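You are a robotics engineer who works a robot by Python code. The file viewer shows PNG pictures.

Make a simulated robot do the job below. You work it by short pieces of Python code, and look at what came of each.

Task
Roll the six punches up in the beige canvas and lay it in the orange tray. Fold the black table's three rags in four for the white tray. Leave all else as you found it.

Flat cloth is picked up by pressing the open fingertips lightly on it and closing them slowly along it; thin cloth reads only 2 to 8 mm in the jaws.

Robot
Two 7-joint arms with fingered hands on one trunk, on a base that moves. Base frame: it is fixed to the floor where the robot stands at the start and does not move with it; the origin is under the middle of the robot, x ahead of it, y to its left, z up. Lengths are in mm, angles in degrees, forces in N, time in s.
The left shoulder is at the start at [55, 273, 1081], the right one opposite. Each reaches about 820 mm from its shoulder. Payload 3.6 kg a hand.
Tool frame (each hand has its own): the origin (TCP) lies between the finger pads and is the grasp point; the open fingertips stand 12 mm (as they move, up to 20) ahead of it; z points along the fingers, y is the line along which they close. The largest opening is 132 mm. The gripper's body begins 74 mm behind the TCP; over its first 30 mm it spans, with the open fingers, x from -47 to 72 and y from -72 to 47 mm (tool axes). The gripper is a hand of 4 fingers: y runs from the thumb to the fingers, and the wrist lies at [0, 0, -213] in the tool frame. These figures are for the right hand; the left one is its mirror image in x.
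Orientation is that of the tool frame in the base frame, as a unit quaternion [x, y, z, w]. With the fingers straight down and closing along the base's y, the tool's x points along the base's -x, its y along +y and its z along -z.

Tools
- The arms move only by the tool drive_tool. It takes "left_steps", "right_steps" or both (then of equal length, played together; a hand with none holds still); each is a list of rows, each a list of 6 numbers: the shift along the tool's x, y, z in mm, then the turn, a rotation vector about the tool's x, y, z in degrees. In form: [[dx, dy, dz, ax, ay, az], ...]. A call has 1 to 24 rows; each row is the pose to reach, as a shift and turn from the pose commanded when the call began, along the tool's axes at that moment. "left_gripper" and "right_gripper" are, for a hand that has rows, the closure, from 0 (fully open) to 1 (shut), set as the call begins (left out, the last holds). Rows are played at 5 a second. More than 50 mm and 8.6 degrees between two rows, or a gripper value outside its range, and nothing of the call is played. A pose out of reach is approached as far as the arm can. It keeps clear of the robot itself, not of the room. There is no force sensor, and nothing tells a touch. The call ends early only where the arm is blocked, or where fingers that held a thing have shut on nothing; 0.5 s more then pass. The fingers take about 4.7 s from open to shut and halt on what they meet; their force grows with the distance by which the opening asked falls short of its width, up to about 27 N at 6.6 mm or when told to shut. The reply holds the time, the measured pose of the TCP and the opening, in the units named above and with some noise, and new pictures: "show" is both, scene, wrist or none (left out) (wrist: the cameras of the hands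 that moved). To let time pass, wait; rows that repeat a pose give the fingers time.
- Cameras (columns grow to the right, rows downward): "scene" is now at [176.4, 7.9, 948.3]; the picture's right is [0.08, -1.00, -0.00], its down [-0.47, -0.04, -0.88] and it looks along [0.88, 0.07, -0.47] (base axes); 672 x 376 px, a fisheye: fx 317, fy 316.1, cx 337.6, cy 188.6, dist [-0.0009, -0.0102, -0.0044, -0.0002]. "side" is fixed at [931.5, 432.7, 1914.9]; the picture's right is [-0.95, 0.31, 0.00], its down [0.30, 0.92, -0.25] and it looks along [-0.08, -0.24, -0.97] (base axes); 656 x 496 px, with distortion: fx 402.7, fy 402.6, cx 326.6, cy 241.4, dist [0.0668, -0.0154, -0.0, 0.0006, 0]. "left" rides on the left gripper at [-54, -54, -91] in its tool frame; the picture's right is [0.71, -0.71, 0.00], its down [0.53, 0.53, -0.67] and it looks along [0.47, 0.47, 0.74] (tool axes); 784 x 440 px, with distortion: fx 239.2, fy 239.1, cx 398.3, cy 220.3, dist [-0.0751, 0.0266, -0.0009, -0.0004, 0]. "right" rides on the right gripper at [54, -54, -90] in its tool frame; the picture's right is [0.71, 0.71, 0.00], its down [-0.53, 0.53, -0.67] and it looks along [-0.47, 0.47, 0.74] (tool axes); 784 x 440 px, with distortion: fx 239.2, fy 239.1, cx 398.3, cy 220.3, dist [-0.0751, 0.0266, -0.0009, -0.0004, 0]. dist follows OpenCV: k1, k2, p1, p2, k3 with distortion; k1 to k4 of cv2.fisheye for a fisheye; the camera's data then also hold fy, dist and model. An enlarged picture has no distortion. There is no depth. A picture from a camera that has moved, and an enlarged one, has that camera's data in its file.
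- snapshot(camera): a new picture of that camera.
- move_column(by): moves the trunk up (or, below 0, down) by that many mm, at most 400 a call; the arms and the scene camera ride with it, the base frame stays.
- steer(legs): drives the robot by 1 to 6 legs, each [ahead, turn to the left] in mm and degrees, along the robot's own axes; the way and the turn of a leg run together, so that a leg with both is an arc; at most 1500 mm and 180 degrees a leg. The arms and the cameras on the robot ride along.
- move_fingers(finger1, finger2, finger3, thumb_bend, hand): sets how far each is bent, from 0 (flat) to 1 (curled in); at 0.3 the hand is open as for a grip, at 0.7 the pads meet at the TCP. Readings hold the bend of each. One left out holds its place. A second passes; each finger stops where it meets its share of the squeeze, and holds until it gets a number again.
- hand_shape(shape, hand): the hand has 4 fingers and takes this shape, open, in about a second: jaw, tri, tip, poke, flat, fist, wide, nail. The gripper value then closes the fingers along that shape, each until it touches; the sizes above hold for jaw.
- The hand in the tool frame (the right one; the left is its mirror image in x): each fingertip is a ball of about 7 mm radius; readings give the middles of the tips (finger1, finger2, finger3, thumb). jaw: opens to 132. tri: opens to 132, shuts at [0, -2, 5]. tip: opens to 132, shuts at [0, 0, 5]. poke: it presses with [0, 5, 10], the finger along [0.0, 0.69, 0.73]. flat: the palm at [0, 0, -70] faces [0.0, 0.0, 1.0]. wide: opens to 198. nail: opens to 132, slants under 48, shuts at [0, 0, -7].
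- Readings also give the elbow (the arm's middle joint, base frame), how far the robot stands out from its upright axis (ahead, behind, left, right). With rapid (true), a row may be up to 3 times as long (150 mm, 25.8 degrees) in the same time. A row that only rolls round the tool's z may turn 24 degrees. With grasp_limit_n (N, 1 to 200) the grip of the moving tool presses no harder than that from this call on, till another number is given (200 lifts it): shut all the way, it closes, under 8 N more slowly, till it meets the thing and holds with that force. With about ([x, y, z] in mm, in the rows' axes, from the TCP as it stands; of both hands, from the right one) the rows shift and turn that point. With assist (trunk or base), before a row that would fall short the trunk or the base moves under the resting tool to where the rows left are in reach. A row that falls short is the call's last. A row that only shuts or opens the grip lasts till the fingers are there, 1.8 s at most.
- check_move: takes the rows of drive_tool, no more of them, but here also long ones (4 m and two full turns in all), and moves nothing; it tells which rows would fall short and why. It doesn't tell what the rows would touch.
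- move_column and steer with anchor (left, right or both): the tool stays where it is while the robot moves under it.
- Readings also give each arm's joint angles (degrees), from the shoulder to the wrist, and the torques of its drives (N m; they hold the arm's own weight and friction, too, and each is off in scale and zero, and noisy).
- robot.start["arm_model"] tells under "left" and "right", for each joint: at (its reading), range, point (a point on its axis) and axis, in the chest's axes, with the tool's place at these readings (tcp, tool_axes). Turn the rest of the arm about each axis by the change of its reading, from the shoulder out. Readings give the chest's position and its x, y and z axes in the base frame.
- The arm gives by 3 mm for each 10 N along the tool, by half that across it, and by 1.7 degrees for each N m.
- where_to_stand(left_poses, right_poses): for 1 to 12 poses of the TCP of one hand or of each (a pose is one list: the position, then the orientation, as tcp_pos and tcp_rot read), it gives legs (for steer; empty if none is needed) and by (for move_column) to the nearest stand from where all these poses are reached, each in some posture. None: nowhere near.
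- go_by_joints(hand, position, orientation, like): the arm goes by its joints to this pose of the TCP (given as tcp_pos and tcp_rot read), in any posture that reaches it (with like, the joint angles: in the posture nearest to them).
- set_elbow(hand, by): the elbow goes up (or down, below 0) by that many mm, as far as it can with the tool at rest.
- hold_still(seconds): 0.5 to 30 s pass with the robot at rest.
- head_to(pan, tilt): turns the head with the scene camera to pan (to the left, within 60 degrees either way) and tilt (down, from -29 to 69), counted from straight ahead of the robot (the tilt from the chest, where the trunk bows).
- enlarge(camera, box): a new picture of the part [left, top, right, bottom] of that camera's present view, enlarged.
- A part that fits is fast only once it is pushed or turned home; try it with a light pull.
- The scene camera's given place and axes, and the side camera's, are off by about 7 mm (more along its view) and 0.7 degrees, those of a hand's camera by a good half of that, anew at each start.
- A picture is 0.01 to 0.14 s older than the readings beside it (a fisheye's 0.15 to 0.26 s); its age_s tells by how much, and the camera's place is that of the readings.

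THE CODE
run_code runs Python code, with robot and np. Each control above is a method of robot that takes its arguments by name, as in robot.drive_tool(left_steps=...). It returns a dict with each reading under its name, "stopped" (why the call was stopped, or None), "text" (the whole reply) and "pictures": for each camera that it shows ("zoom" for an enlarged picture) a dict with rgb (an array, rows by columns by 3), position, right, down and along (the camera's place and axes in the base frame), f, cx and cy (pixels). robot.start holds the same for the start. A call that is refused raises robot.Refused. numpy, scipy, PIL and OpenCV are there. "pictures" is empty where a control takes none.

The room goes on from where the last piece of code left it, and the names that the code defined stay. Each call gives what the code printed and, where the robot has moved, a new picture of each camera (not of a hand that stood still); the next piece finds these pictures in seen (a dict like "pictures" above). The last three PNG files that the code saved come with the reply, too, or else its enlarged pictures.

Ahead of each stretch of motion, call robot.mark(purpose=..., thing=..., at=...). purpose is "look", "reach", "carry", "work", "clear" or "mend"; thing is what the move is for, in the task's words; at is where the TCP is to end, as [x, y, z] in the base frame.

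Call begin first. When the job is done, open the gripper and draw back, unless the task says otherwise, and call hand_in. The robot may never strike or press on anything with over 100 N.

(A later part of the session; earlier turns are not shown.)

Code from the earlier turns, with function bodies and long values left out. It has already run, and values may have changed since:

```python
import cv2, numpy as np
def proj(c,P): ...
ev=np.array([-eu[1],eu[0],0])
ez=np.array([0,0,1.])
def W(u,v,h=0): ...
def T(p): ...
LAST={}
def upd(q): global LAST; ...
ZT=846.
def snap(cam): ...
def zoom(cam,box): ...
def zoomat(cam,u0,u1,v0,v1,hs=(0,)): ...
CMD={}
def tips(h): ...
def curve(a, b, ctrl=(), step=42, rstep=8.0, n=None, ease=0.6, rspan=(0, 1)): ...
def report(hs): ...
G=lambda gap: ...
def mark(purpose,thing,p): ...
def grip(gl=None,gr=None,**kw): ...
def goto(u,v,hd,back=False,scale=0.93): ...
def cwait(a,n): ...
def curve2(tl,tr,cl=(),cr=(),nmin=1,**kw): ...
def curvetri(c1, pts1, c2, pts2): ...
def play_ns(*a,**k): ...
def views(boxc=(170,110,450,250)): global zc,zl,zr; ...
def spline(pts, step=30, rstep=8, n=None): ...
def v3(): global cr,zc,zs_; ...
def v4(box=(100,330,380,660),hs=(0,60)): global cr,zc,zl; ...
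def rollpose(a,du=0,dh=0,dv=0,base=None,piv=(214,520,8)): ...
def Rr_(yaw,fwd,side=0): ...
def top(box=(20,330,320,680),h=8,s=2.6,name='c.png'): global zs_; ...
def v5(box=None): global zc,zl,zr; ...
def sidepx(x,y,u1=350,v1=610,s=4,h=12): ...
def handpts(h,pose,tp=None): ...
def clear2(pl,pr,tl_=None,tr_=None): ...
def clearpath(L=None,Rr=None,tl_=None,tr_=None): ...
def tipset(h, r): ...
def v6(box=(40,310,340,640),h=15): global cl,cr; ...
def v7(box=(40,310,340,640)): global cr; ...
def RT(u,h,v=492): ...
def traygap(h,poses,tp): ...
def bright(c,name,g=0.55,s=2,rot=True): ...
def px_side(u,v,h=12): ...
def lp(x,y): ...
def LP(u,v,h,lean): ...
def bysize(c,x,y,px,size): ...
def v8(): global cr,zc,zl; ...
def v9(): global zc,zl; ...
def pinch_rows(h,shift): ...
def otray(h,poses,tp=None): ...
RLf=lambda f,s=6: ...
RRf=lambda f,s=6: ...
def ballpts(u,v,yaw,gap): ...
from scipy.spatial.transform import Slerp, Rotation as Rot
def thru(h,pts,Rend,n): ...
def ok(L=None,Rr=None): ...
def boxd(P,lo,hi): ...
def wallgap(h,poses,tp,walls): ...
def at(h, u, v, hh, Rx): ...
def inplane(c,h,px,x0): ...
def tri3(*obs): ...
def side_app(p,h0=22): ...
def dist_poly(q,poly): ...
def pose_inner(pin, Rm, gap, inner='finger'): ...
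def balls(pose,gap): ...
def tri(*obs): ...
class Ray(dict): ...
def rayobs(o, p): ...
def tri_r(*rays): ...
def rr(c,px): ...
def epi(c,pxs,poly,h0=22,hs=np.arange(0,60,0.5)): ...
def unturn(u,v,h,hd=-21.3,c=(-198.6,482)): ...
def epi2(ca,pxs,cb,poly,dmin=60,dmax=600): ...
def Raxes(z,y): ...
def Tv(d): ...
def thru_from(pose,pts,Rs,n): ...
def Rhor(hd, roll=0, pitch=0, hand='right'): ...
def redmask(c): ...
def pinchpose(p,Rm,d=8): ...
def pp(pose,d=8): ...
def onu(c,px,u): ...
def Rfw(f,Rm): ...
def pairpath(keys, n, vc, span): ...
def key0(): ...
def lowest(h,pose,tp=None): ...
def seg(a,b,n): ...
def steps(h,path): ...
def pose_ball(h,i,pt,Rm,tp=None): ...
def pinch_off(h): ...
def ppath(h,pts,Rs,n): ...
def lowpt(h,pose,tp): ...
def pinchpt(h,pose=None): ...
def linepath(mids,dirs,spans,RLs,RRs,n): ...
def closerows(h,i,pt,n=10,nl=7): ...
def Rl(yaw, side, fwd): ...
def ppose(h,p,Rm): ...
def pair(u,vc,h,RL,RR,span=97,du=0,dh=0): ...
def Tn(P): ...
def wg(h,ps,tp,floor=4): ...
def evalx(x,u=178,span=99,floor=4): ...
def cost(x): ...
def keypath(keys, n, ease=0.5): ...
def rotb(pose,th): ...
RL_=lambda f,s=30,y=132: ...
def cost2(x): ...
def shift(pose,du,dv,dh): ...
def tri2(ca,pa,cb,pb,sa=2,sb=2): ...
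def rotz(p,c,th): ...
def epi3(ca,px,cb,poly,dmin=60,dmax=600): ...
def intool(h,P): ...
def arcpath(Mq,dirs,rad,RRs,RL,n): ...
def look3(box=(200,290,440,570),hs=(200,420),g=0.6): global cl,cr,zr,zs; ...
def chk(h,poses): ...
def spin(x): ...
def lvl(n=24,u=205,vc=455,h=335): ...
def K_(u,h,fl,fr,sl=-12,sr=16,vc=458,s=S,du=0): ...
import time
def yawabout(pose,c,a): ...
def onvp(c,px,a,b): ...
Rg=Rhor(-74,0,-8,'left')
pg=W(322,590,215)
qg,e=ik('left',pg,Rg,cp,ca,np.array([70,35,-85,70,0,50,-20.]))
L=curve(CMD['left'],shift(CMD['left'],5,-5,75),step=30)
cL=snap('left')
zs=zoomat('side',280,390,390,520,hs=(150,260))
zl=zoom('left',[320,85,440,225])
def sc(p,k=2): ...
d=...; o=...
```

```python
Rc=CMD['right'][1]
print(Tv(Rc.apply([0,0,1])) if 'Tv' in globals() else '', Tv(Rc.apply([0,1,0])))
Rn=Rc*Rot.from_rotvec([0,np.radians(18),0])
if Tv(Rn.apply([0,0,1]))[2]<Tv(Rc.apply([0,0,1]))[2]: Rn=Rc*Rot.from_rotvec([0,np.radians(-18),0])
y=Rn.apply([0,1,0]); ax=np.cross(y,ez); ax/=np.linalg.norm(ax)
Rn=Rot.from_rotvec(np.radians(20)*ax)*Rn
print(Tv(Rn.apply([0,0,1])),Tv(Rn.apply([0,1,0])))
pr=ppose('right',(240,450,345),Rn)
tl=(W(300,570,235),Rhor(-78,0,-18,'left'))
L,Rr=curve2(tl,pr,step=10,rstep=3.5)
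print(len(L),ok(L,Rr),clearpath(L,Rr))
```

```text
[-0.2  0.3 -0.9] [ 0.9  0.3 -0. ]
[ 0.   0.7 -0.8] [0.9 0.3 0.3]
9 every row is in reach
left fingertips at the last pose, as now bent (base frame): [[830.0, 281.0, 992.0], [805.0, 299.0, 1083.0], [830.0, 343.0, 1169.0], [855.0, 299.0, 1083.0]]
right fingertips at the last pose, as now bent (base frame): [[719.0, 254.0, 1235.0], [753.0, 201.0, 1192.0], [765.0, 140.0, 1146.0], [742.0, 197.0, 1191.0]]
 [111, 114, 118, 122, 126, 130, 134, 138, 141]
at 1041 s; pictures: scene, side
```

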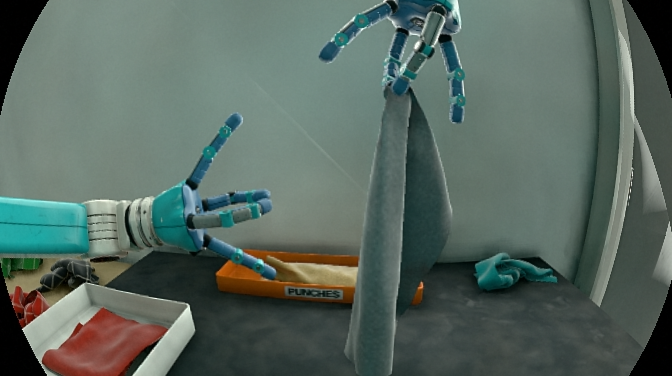

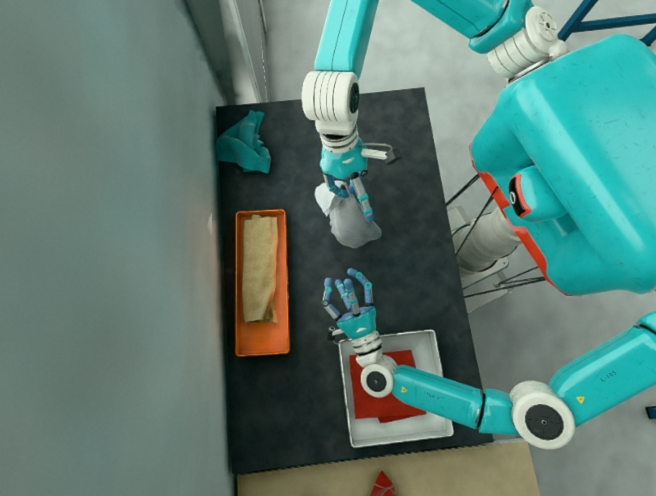

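```python
Rn2=Rot.from_rotvec(np.radians(12)*ez)*Rn
pr=ppose('right',(240,450,345),Rn2)
L,Rr=curve2(tl,pr,step=8,rstep=3.0)
play_ns(L,Rr,gl=G(72))
time.sleep(2.0)
cL=snap('left');bright(cL,'b.png',0.7,1,False)
zl=zoom('left',[280,40,500,260]);bright(zl,'c.png',0.55,2,False)
zs=zoomat('side',220,340,380,520,hs=(150,300)); bright(zs,'a.png',0.8,2,False)
```

```text
left tcp [299.7 569.6 235.1] err [-0.3 -0.4  0.1] rot err 0.2 gap 72.0 tip h [145.9 236.5 323.3 237.3] q [ 62.  23. -69.  58.   9.  61. -28.]
right tcp [236.5 443.4 347.6] err [ 0.1  0.1 -0.1] rot err 0.3 gap 0.0 tip h [388.9 344.7 299.4 343.9] q [102.  82. -84. 119. 132. -51.  32.]
at 1045 s; pictures: scene, right, left, side, b.png, c.png, a.png
```

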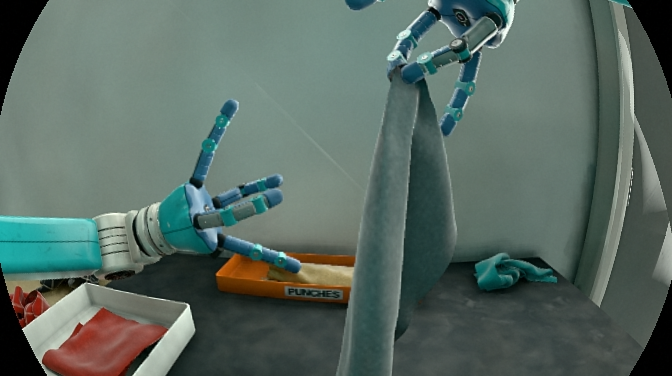

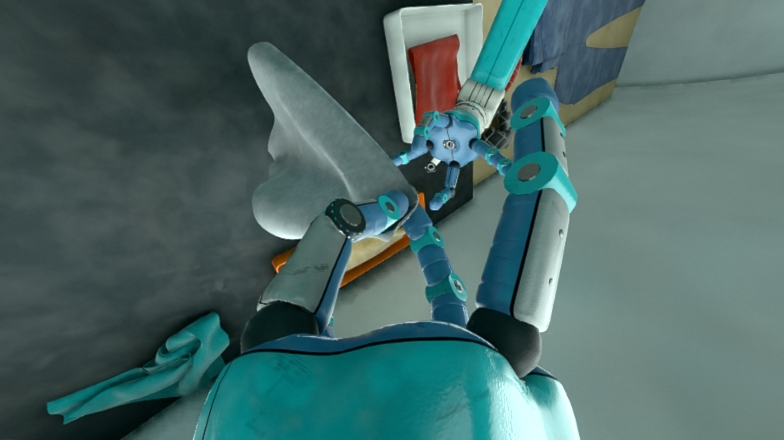

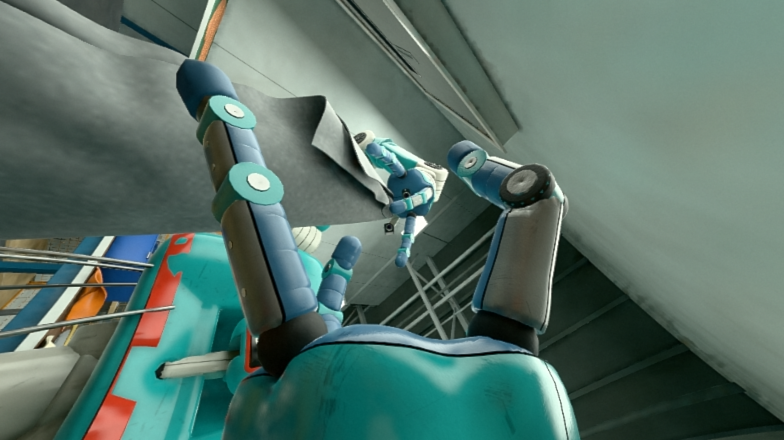

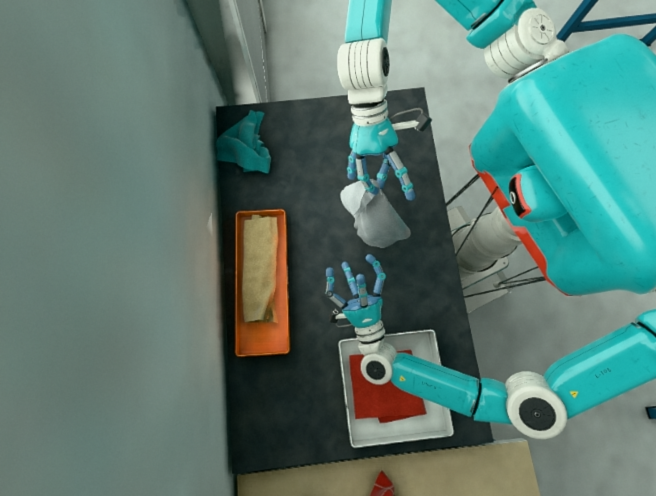

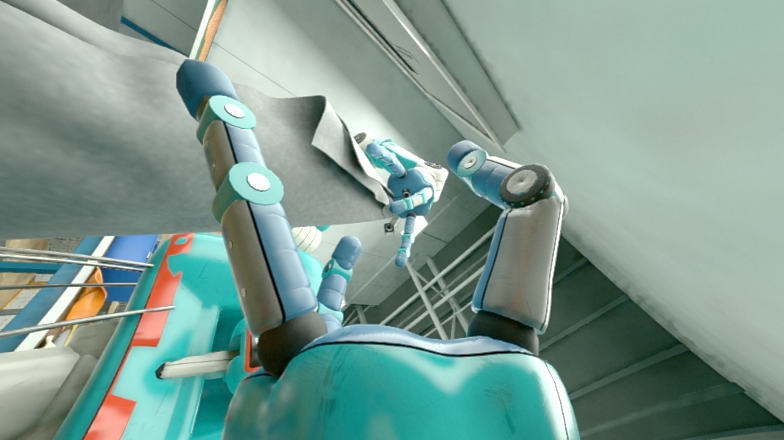

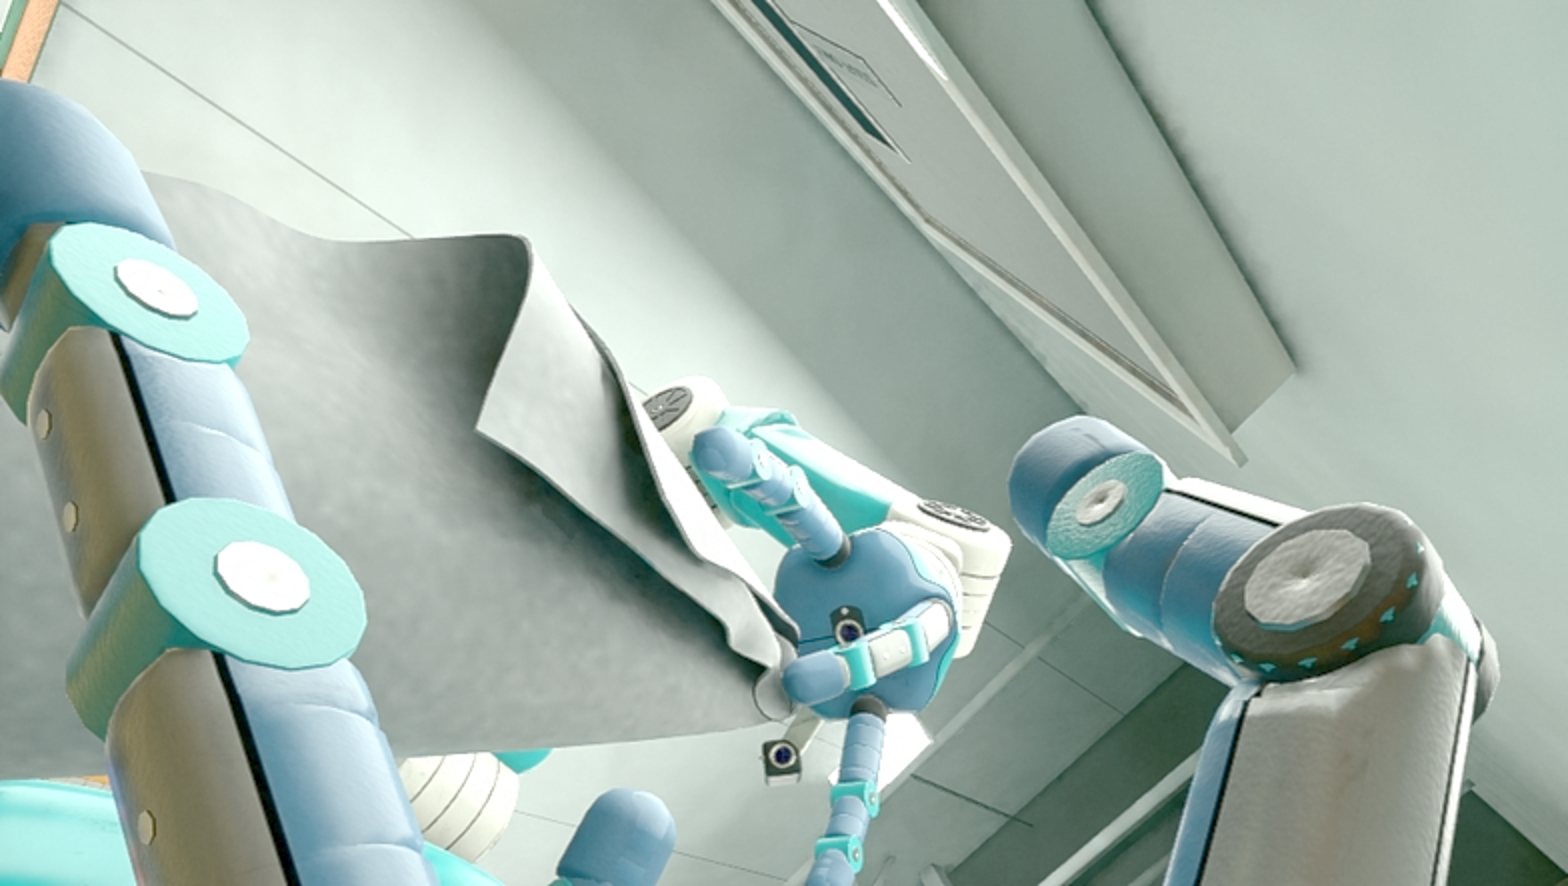

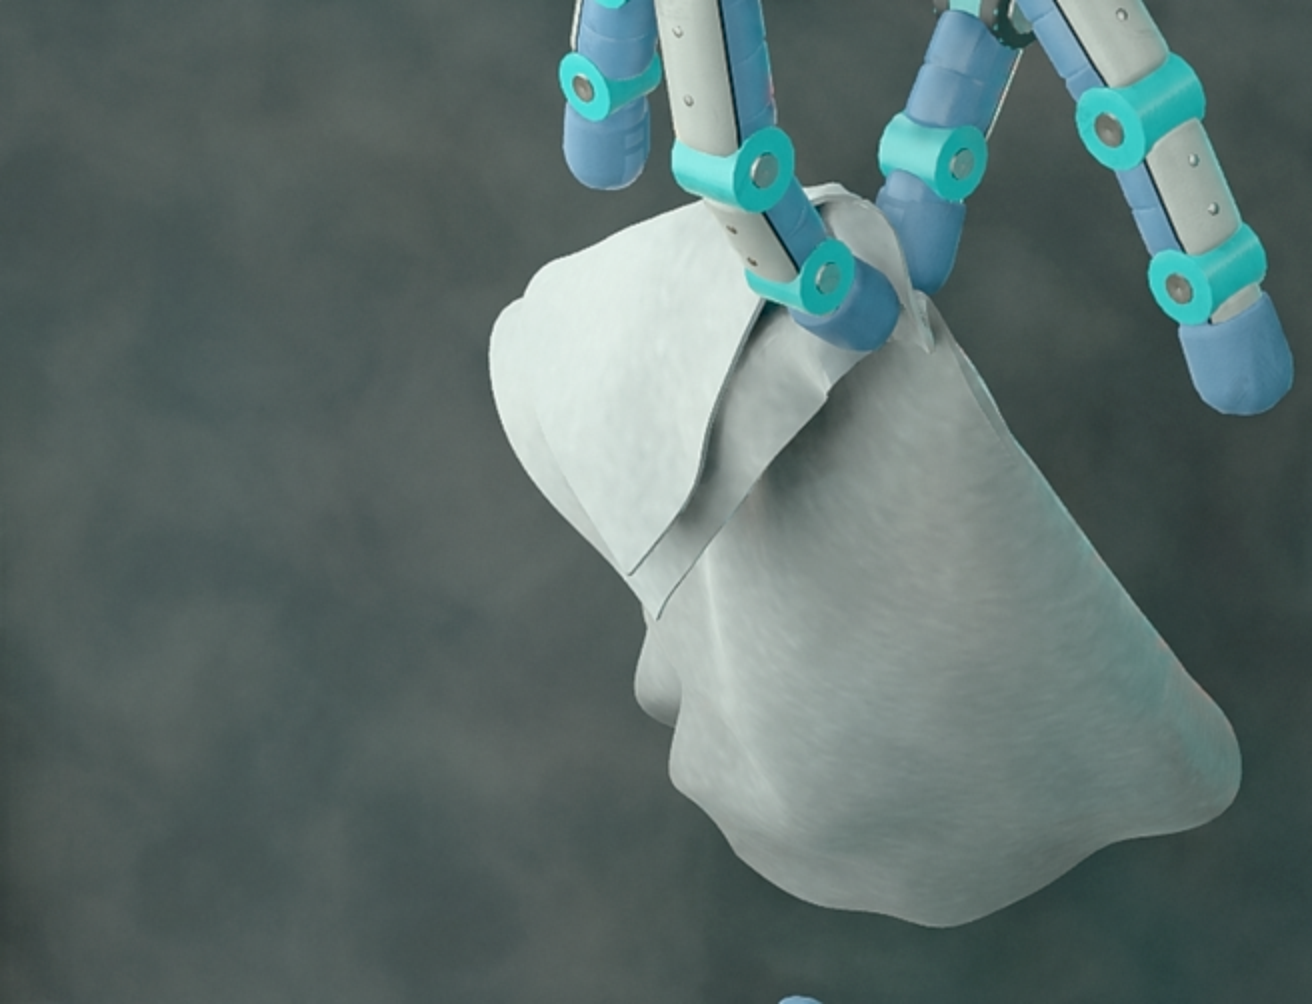

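```python
print('bot',tri2(zl,(476,430),zs,(658,620)))
print('top',tri2(zl,(697,558),zs,(630,574)))
print('bottom hem'); epi2(zs,sc([(680,580),(720,525),(770,460),(825,392)]),zl,sc([(476,430),(550,485),(610,540),(670,585),(718,617),(728,645),(765,665)]),700,1100)
print('top hem'); epi2(zs,sc([(660,537),(695,485),(710,420),(735,370),(765,305)]),zl,sc([(697,558),(735,575),(760,600),(795,640)]),700,1100)
print('top long'); epi2(zs,sc([(600,530),(570,480),(540,420)]),zl,sc([(697,558),(665,490),(640,420),(615,365),(575,310)]),700,1100)
print('bot long'); epi2(zs,sc([(625,570),(570,520),(520,455),(492,380)]),zl,sc([(476,430),(500,360),(522,300),(530,260),(520,237)]),700,1100)
print(pinchpt('right'),T(tips('right')).round(0))
```

```text
bot (array([272.8, 466.5, 215. ]), [0.5, 0.5])
top (array([279.2, 474.1, 267.8]), [4.7, 4.7])
bottom hem
(340.0, 290.0) 0.1 [269.1 461.9 226.4]
(360.0, 262.5) 0.0 [263.1 459.4 251.8]
(385.0, 230.0) 0.0 [257.6 460.6 291.5]
(412.5, 196.0) 0.2 [248.3 454.2 308. ]
top hem
(330.0, 268.5) 9.8 [278.7 470.2 281.7]
(347.5, 242.5) 1.5 [271.7 462.9 288.2]
(355.0, 210.0) 1.8 [268.2 452.9 295.3]
(367.5, 185.0) 0.1 [263.8 447.3 305.4]
(382.5, 152.5) 0.0 [258.9 440.7 319.9]
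top long
(300.0, 265.0) 0.1 [286.4 457.6 250.6]
(285.0, 240.0) 0.2 [290.5 445.  245.4]
(270.0, 210.0) 0.0 [294.  428.6 235.8]
bot long
(312.5, 285.0) 0.3 [278.7 455.4 216.2]
(285.0, 260.0) 0.2 [288.7 444.  217.3]
(260.0, 227.5) 0.0 [297.2 429.4 218.2]
(246.0, 190.0) 5.5 [301.1 412.8 218.5]
[239.8 450.5 344.5] [[192. 489. 389.]
 [244. 455. 345.]
 [279. 403. 299.]
 [235. 446. 344.]]
at 1045 s; pictures: none, as the robot has not moved
```

```python
tpl=np.array(LAST['left_fingertips']); print(tpl)
RG=Rhor(-83,0,-24,'left')
p0=pose_ball('left',1,(240,520,185),RG); p1=pose_ball('left',1,(240,440,193),RG); p2=pose_ball('left',1,(240,443,264),RG)
pr=shift(CMD['right'],-40,0,0)
for p in (p0,p1,p2): print(Tn(p[0]+p[1].apply(tpl)).round(0).tolist(),round(clear2(p,pr)[0]),round(wg('left',p,tpl,0)))
L,Rr=curve2(p0,pr,step=8,rstep=3.0)
print(len(L),chk('left',L+[p1,p2]),chk('right',Rr))
play_ns(L,Rr)
time.sleep(2.0)
zl=zoom('left',[260,80,480,300]);bright(zl,'c.png',0.55,2,False)
zs=zoomat('side',180,300,380,540,hs=(150,300)); bright(zs,'a.png',0.8,2,False)
```

```text
[[-91.8   0.   -6.3]
 [ -0.3  43.1   5. ]
 [ 95.9  -0.2  -9.4]
 [  0.9 -43.    4.6]]
[[286.0, 499.0, 97.0], [240.0, 520.0, 185.0], [277.0, 577.0, 267.0], [325.0, 531.0, 186.0]] 147 -9
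[[286.0, 419.0, 105.0], [240.0, 440.0, 193.0], [277.0, 497.0, 275.0], [325.0, 451.0, 194.0]] 89 32
[[286.0, 422.0, 176.0], [240.0, 443.0, 264.0], [277.0, 500.0, 346.0], [325.0, 454.0, 265.0]] 38 86
10 every row is in reach every row is in reach
left tcp [281.7 529.9 183. ] err [-0.5 -0.  -0.2] rot err 0.2 gap 72.0 tip h [ 96.7 184.9 266.7 185.6] q [ 59.   9. -69.  40.   8.  75. -32.]
right tcp [196.6 443.3 347.4] err [ 0.2 -0.1 -0.3] rot err 0.5 gap 0.0 tip h [388.6 344.5 299.3 343.7] q [106.  84. -85. 127. 130. -47.  38.]
at 1050 s; pictures: scene, right, left, side, c.png, a.png
```

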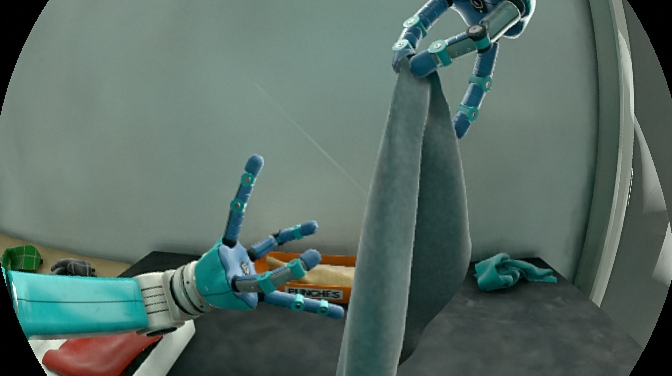

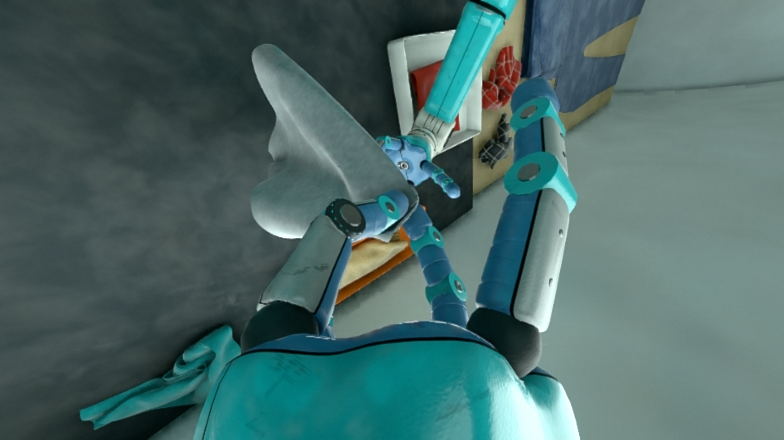

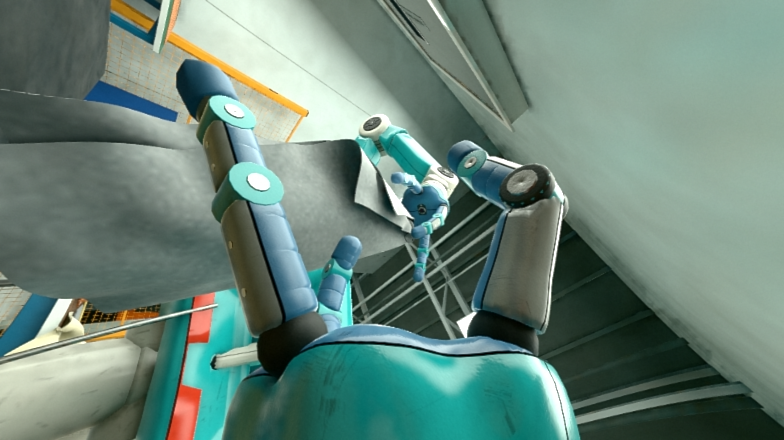

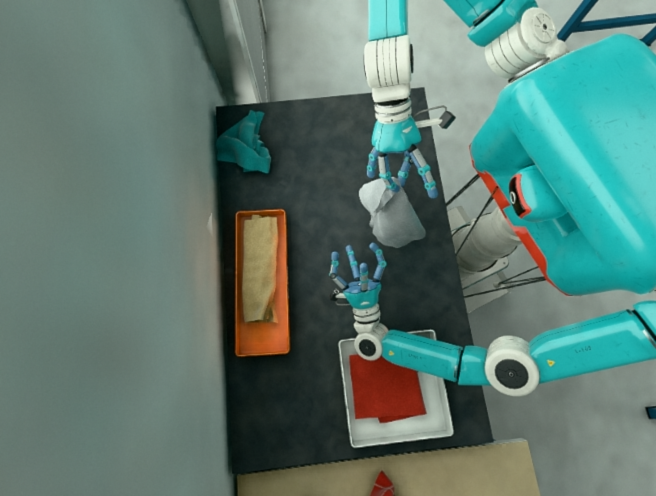

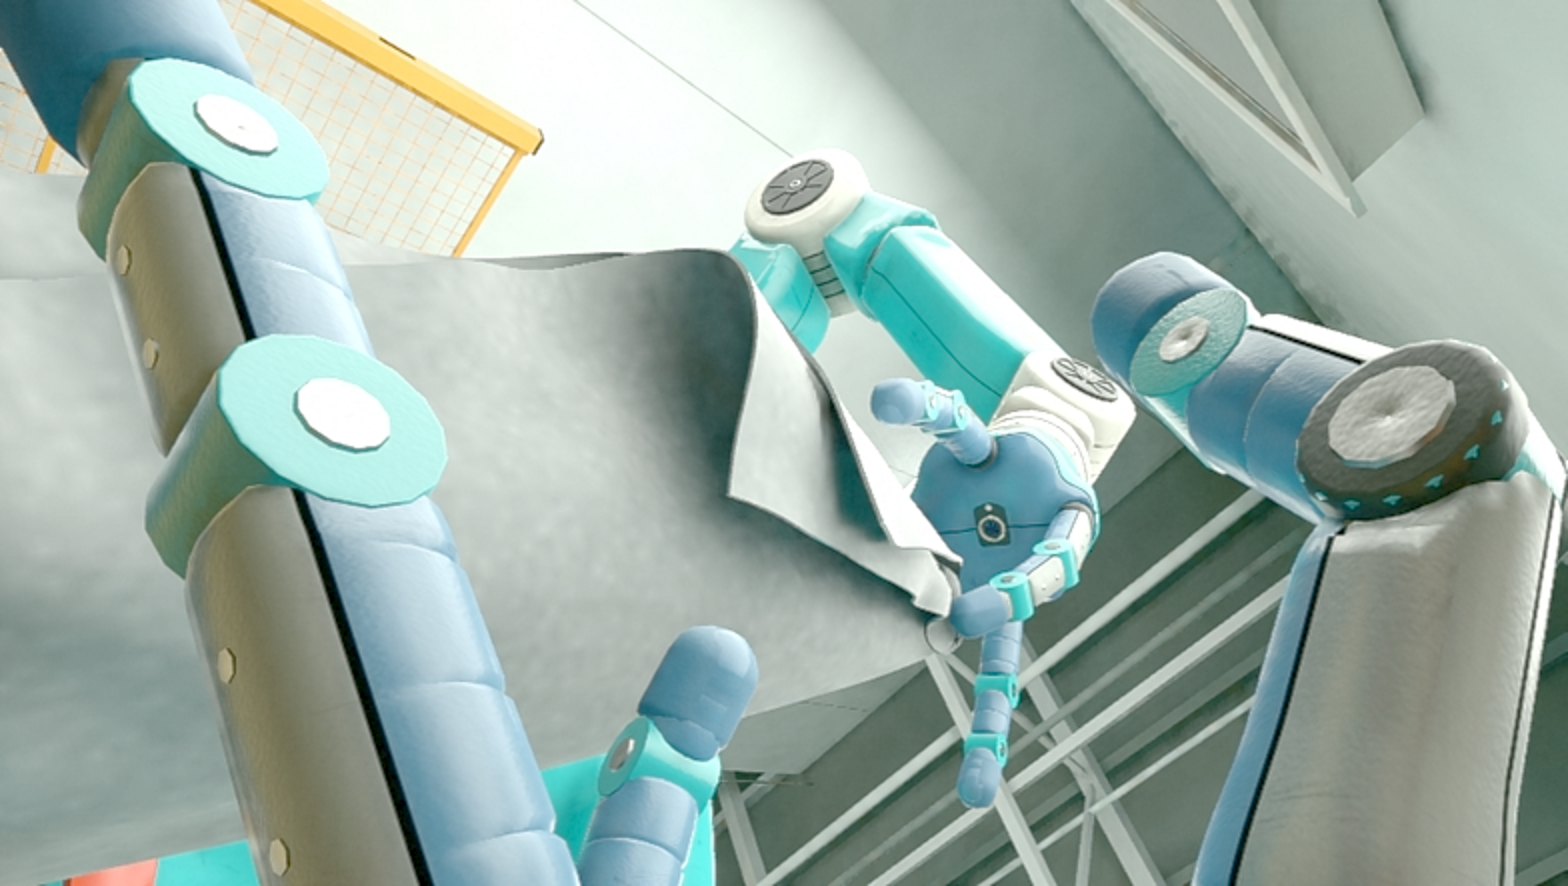

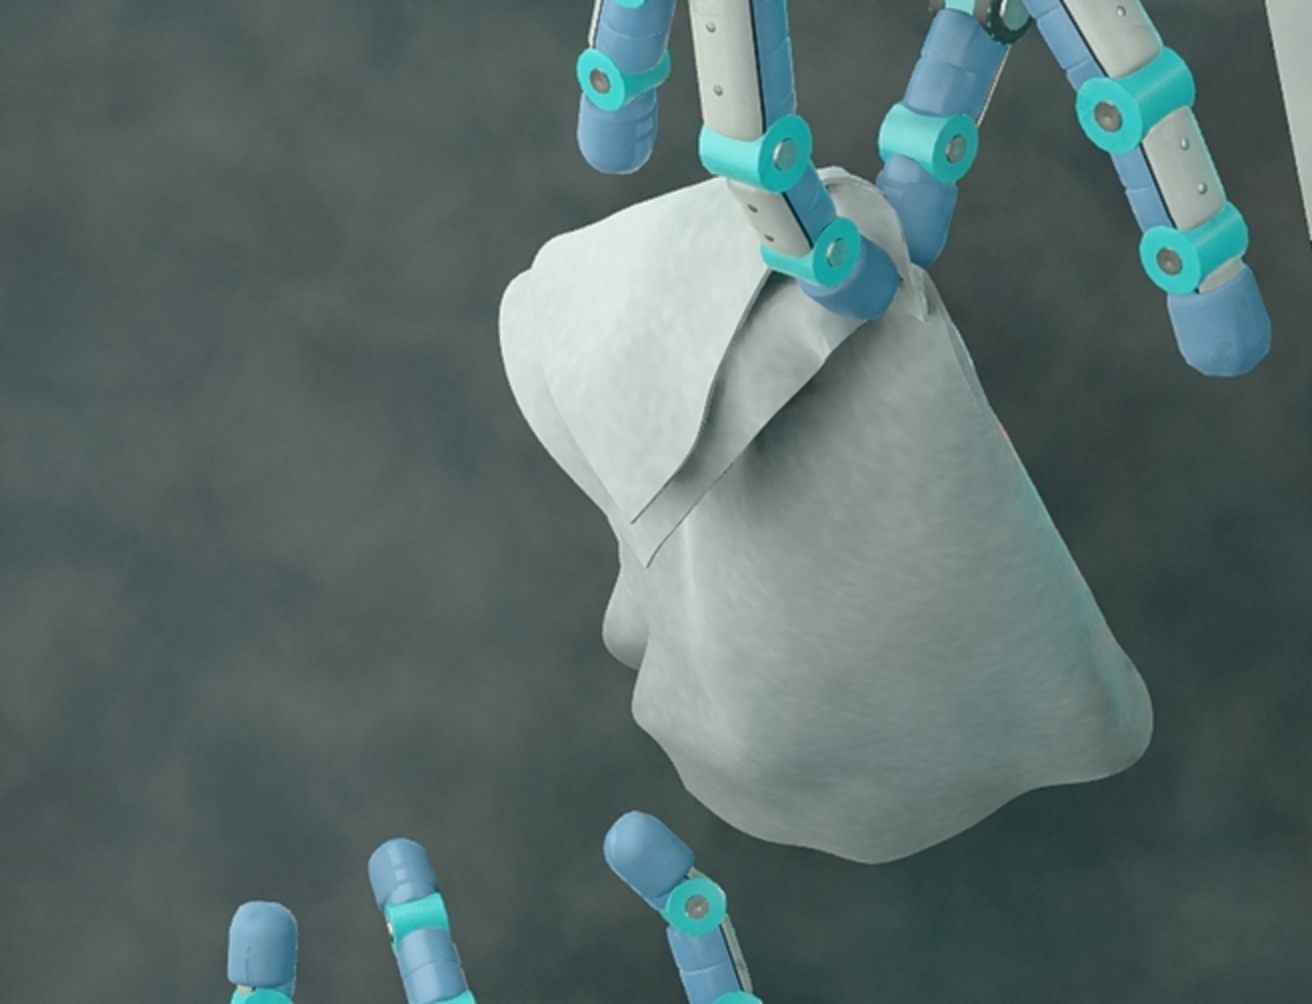

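```python
print('bot',tri2(zl,(729,495),zs,(648,567)))
print('top',tri2(zl,(890,542),zs,(631,522)))
print('top hem/long'); epi2(zs,sc([(631,522),(600,478),(570,430),(690,455)]),zl,sc([(935,550),(890,542),(865,480),(835,400),(800,345)]),700,1100)
print('bot long'); epi2(zs,sc([(615,520),(560,470),(520,400)]),zl,sc([(729,495),(740,420),(753,340),(748,280),(730,255)]),700,1100)
print(proj(zs,tips('left'))*2)
```

```text
bot (array([233.7, 465.6, 213.1]), [0.3, 0.3])
top (array([241.4, 469.6, 256.9]), [1.8, 1.8])
top hem/long
(315.5, 261.0) 0.1 [242.3 467.5 253.3]
(300.0, 239.0) 0.1 [246.6 455.2 247.6]
(285.0, 215.0) 0.1 [250.9 442.  242.8]
(345.0, 227.5) 2.2 [230.9 459.8 271.1]
bot long
(307.5, 260.0) 0.5 [239.5 454.6 214.9]
(280.0, 235.0) 0.2 [250.2 441.5 214.3]
(260.0, 200.0) 0.0 [257.2 424.6 215.9]
[[ 401.3  852.2]
 [ 637.8  834.1]
 [ 544.5 1030.4]
 [ 269.4  920.2]]
at 1050 s; pictures: none, as the robot has not moved
```

```python
p1=pose_ball('left',1,(237,439,232),RG)
off=p1[0]-W(237,439,232)
L=curve(CMD['left'],p1,ctrl=[W(240,445,188)+off,W(239,436,186)+off],step=12)
print(len(L),[T(p[0]-off).round(0).tolist() for p in L]); print(chk('left',L),clearpath(L,None),[round(wg('left',p,tpl,0)) for p in L])
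mark('reach','grey rag',W(245,443,265))
play_ns(L,None)
time.sleep(1.0)
zl=zoom('left',[260,120,480,320]);bright(zl,'c.png',0.55,2,False)
zs=zoomat('side',180,300,380,540,hs=(150,300)); bright(zs,'a.png',0.8,2,False)
```

```text
11 [[240.0, 511.0, 185.0], [240.0, 501.0, 186.0], [240.0, 491.0, 186.0], [240.0, 480.0, 187.0], [240.0, 469.0, 188.0], [239.0, 457.0, 190.0], [239.0, 447.0, 194.0], [238.0, 441.0, 203.0], [238.0, 439.0, 213.0], [237.0, 439.0, 223.0], [237.0, 439.0, 232.0]]
every row is in reach [139, 132, 125, 118, 110, 103, 94, 86, 78, 69, 61] [-9, -8, -5, 0, 7, 16, 27, 38, 46, 53, 60]
left tcp [279.1 448.6 230. ] err [-0.1 -0.3 -0.2] rot err 0.1 gap 72.0 tip h [143.6 231.8 313.7 232.7] q [ 61.   6. -67.  51.   7.  60. -32.]
at 1052 s; pictures: scene, left, side, c.png, a.png
```

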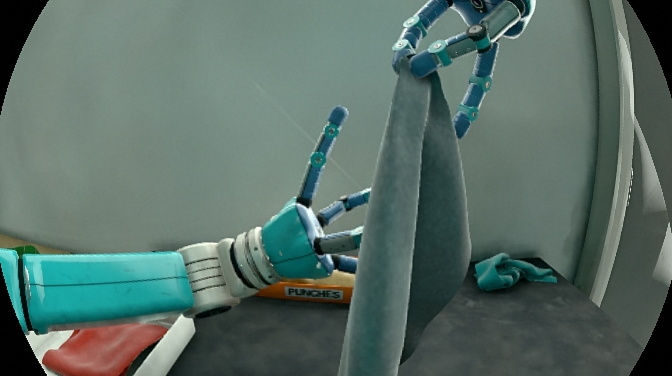

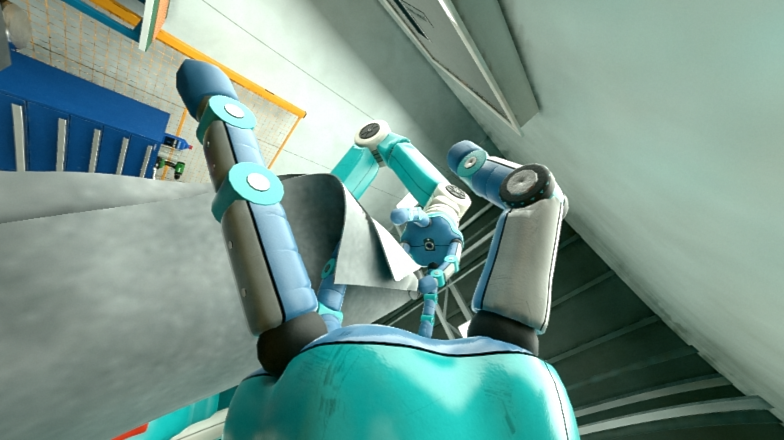

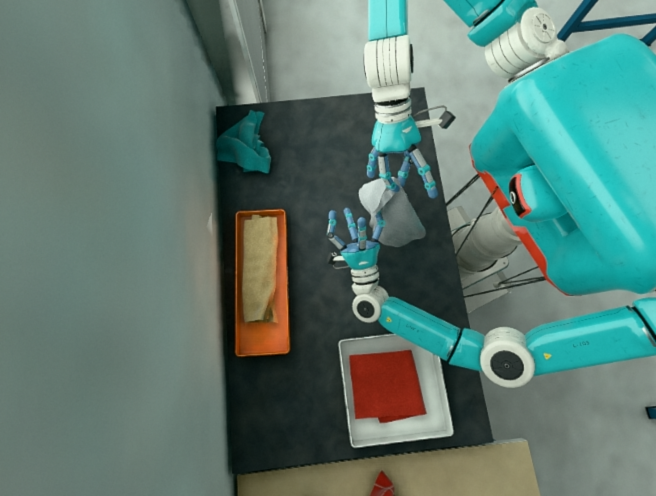

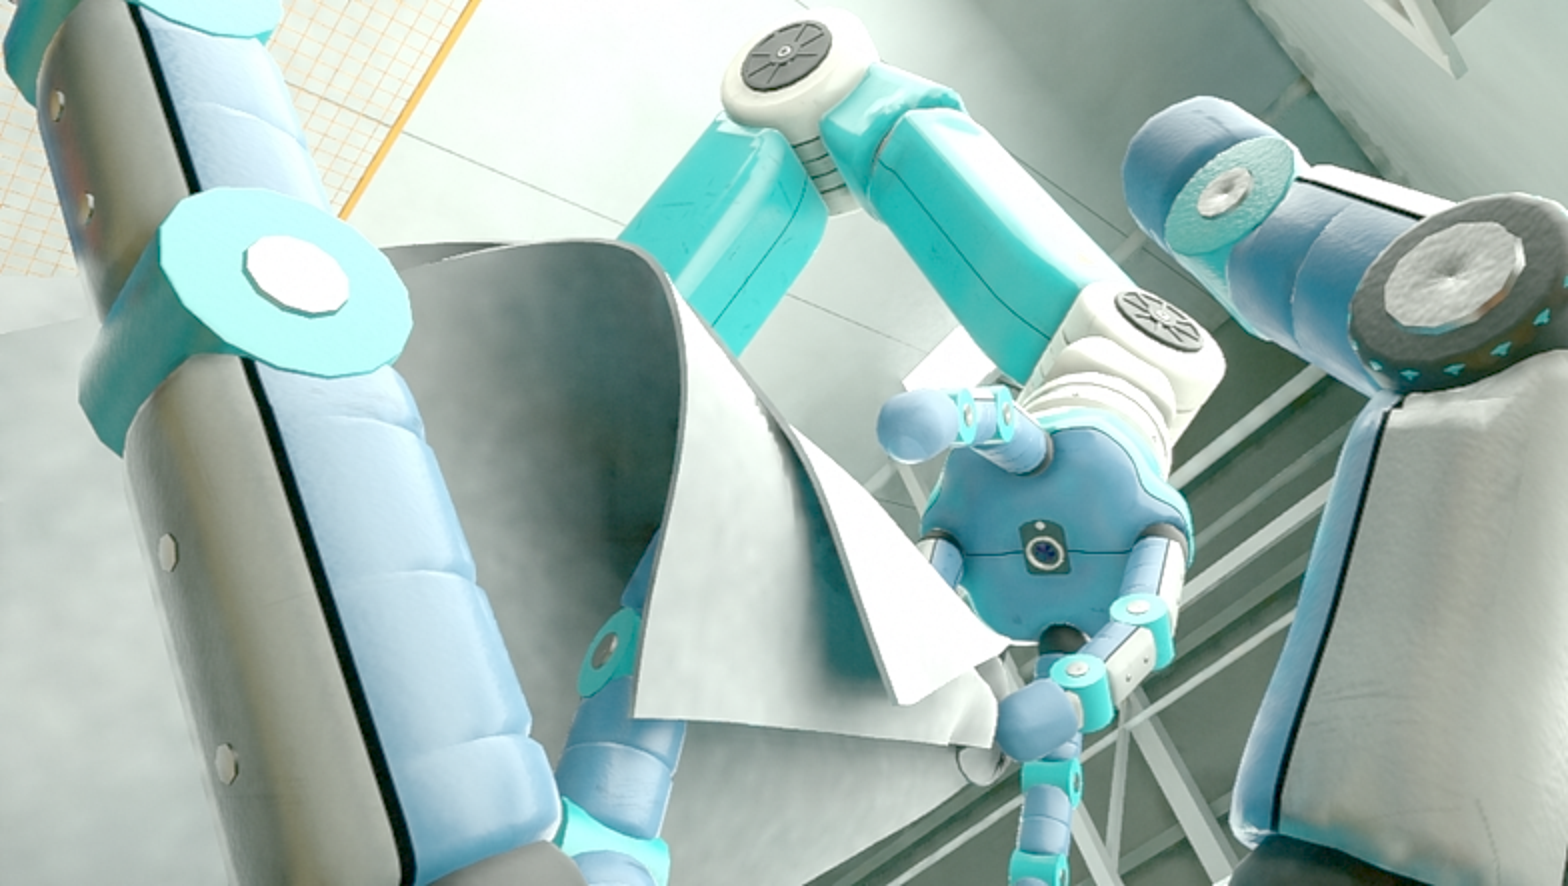

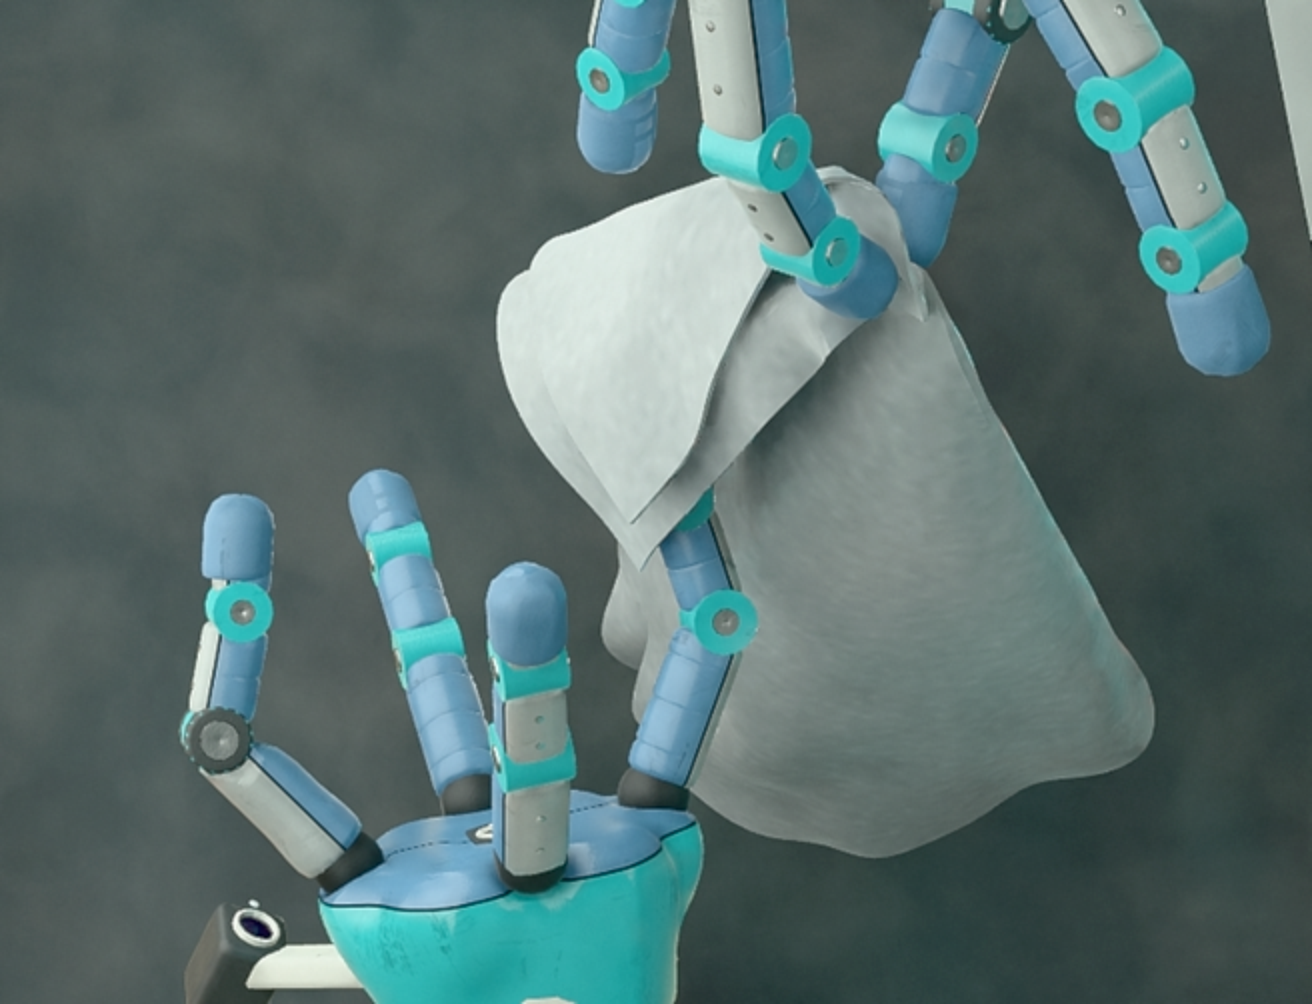

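```python
g=46; tp2=tipset('left',[93,g/2+7,93,g/2+7])
p2=pose_ball('left',1,(268,442,274),Rhor(-86,0,-22,'left'),tp2)
off=p2[0]-W(268,442,274)
L=curve(CMD['left'],p2,ctrl=[W(280,440,238)+off],step=6)
print(len(L),chk('left',L),clearpath(L,None,tp2,None))
play_ns(L,None,gl=G(g))
time.sleep(1.0)
print(T(tips('left')).round(0))
zl=zoom('left',[260,120,480,320]);bright(zl,'c.png',0.55,2,False)
zs=zoomat('side',180,300,380,540,hs=(150,300)); bright(zs,'a.png',0.8,2,False)
```

```text
10 every row is in reach [61, 61, 60, 58, 55, 52, 48, 45, 42, 39]
left tcp [296.8 449.7 271.6] err [-0.8 -0.2 -0.1] rot err 0.3 gap 45.6 tip h [186.6 273.7 355.8 272.7] q [ 68.   7. -69.  48.  10.  62. -27.]
[[299. 420. 187.]
 [268. 443. 274.]
 [294. 492. 356.]
 [326. 447. 273.]]
at 1055 s; pictures: scene, left, side, c.png, a.png
```

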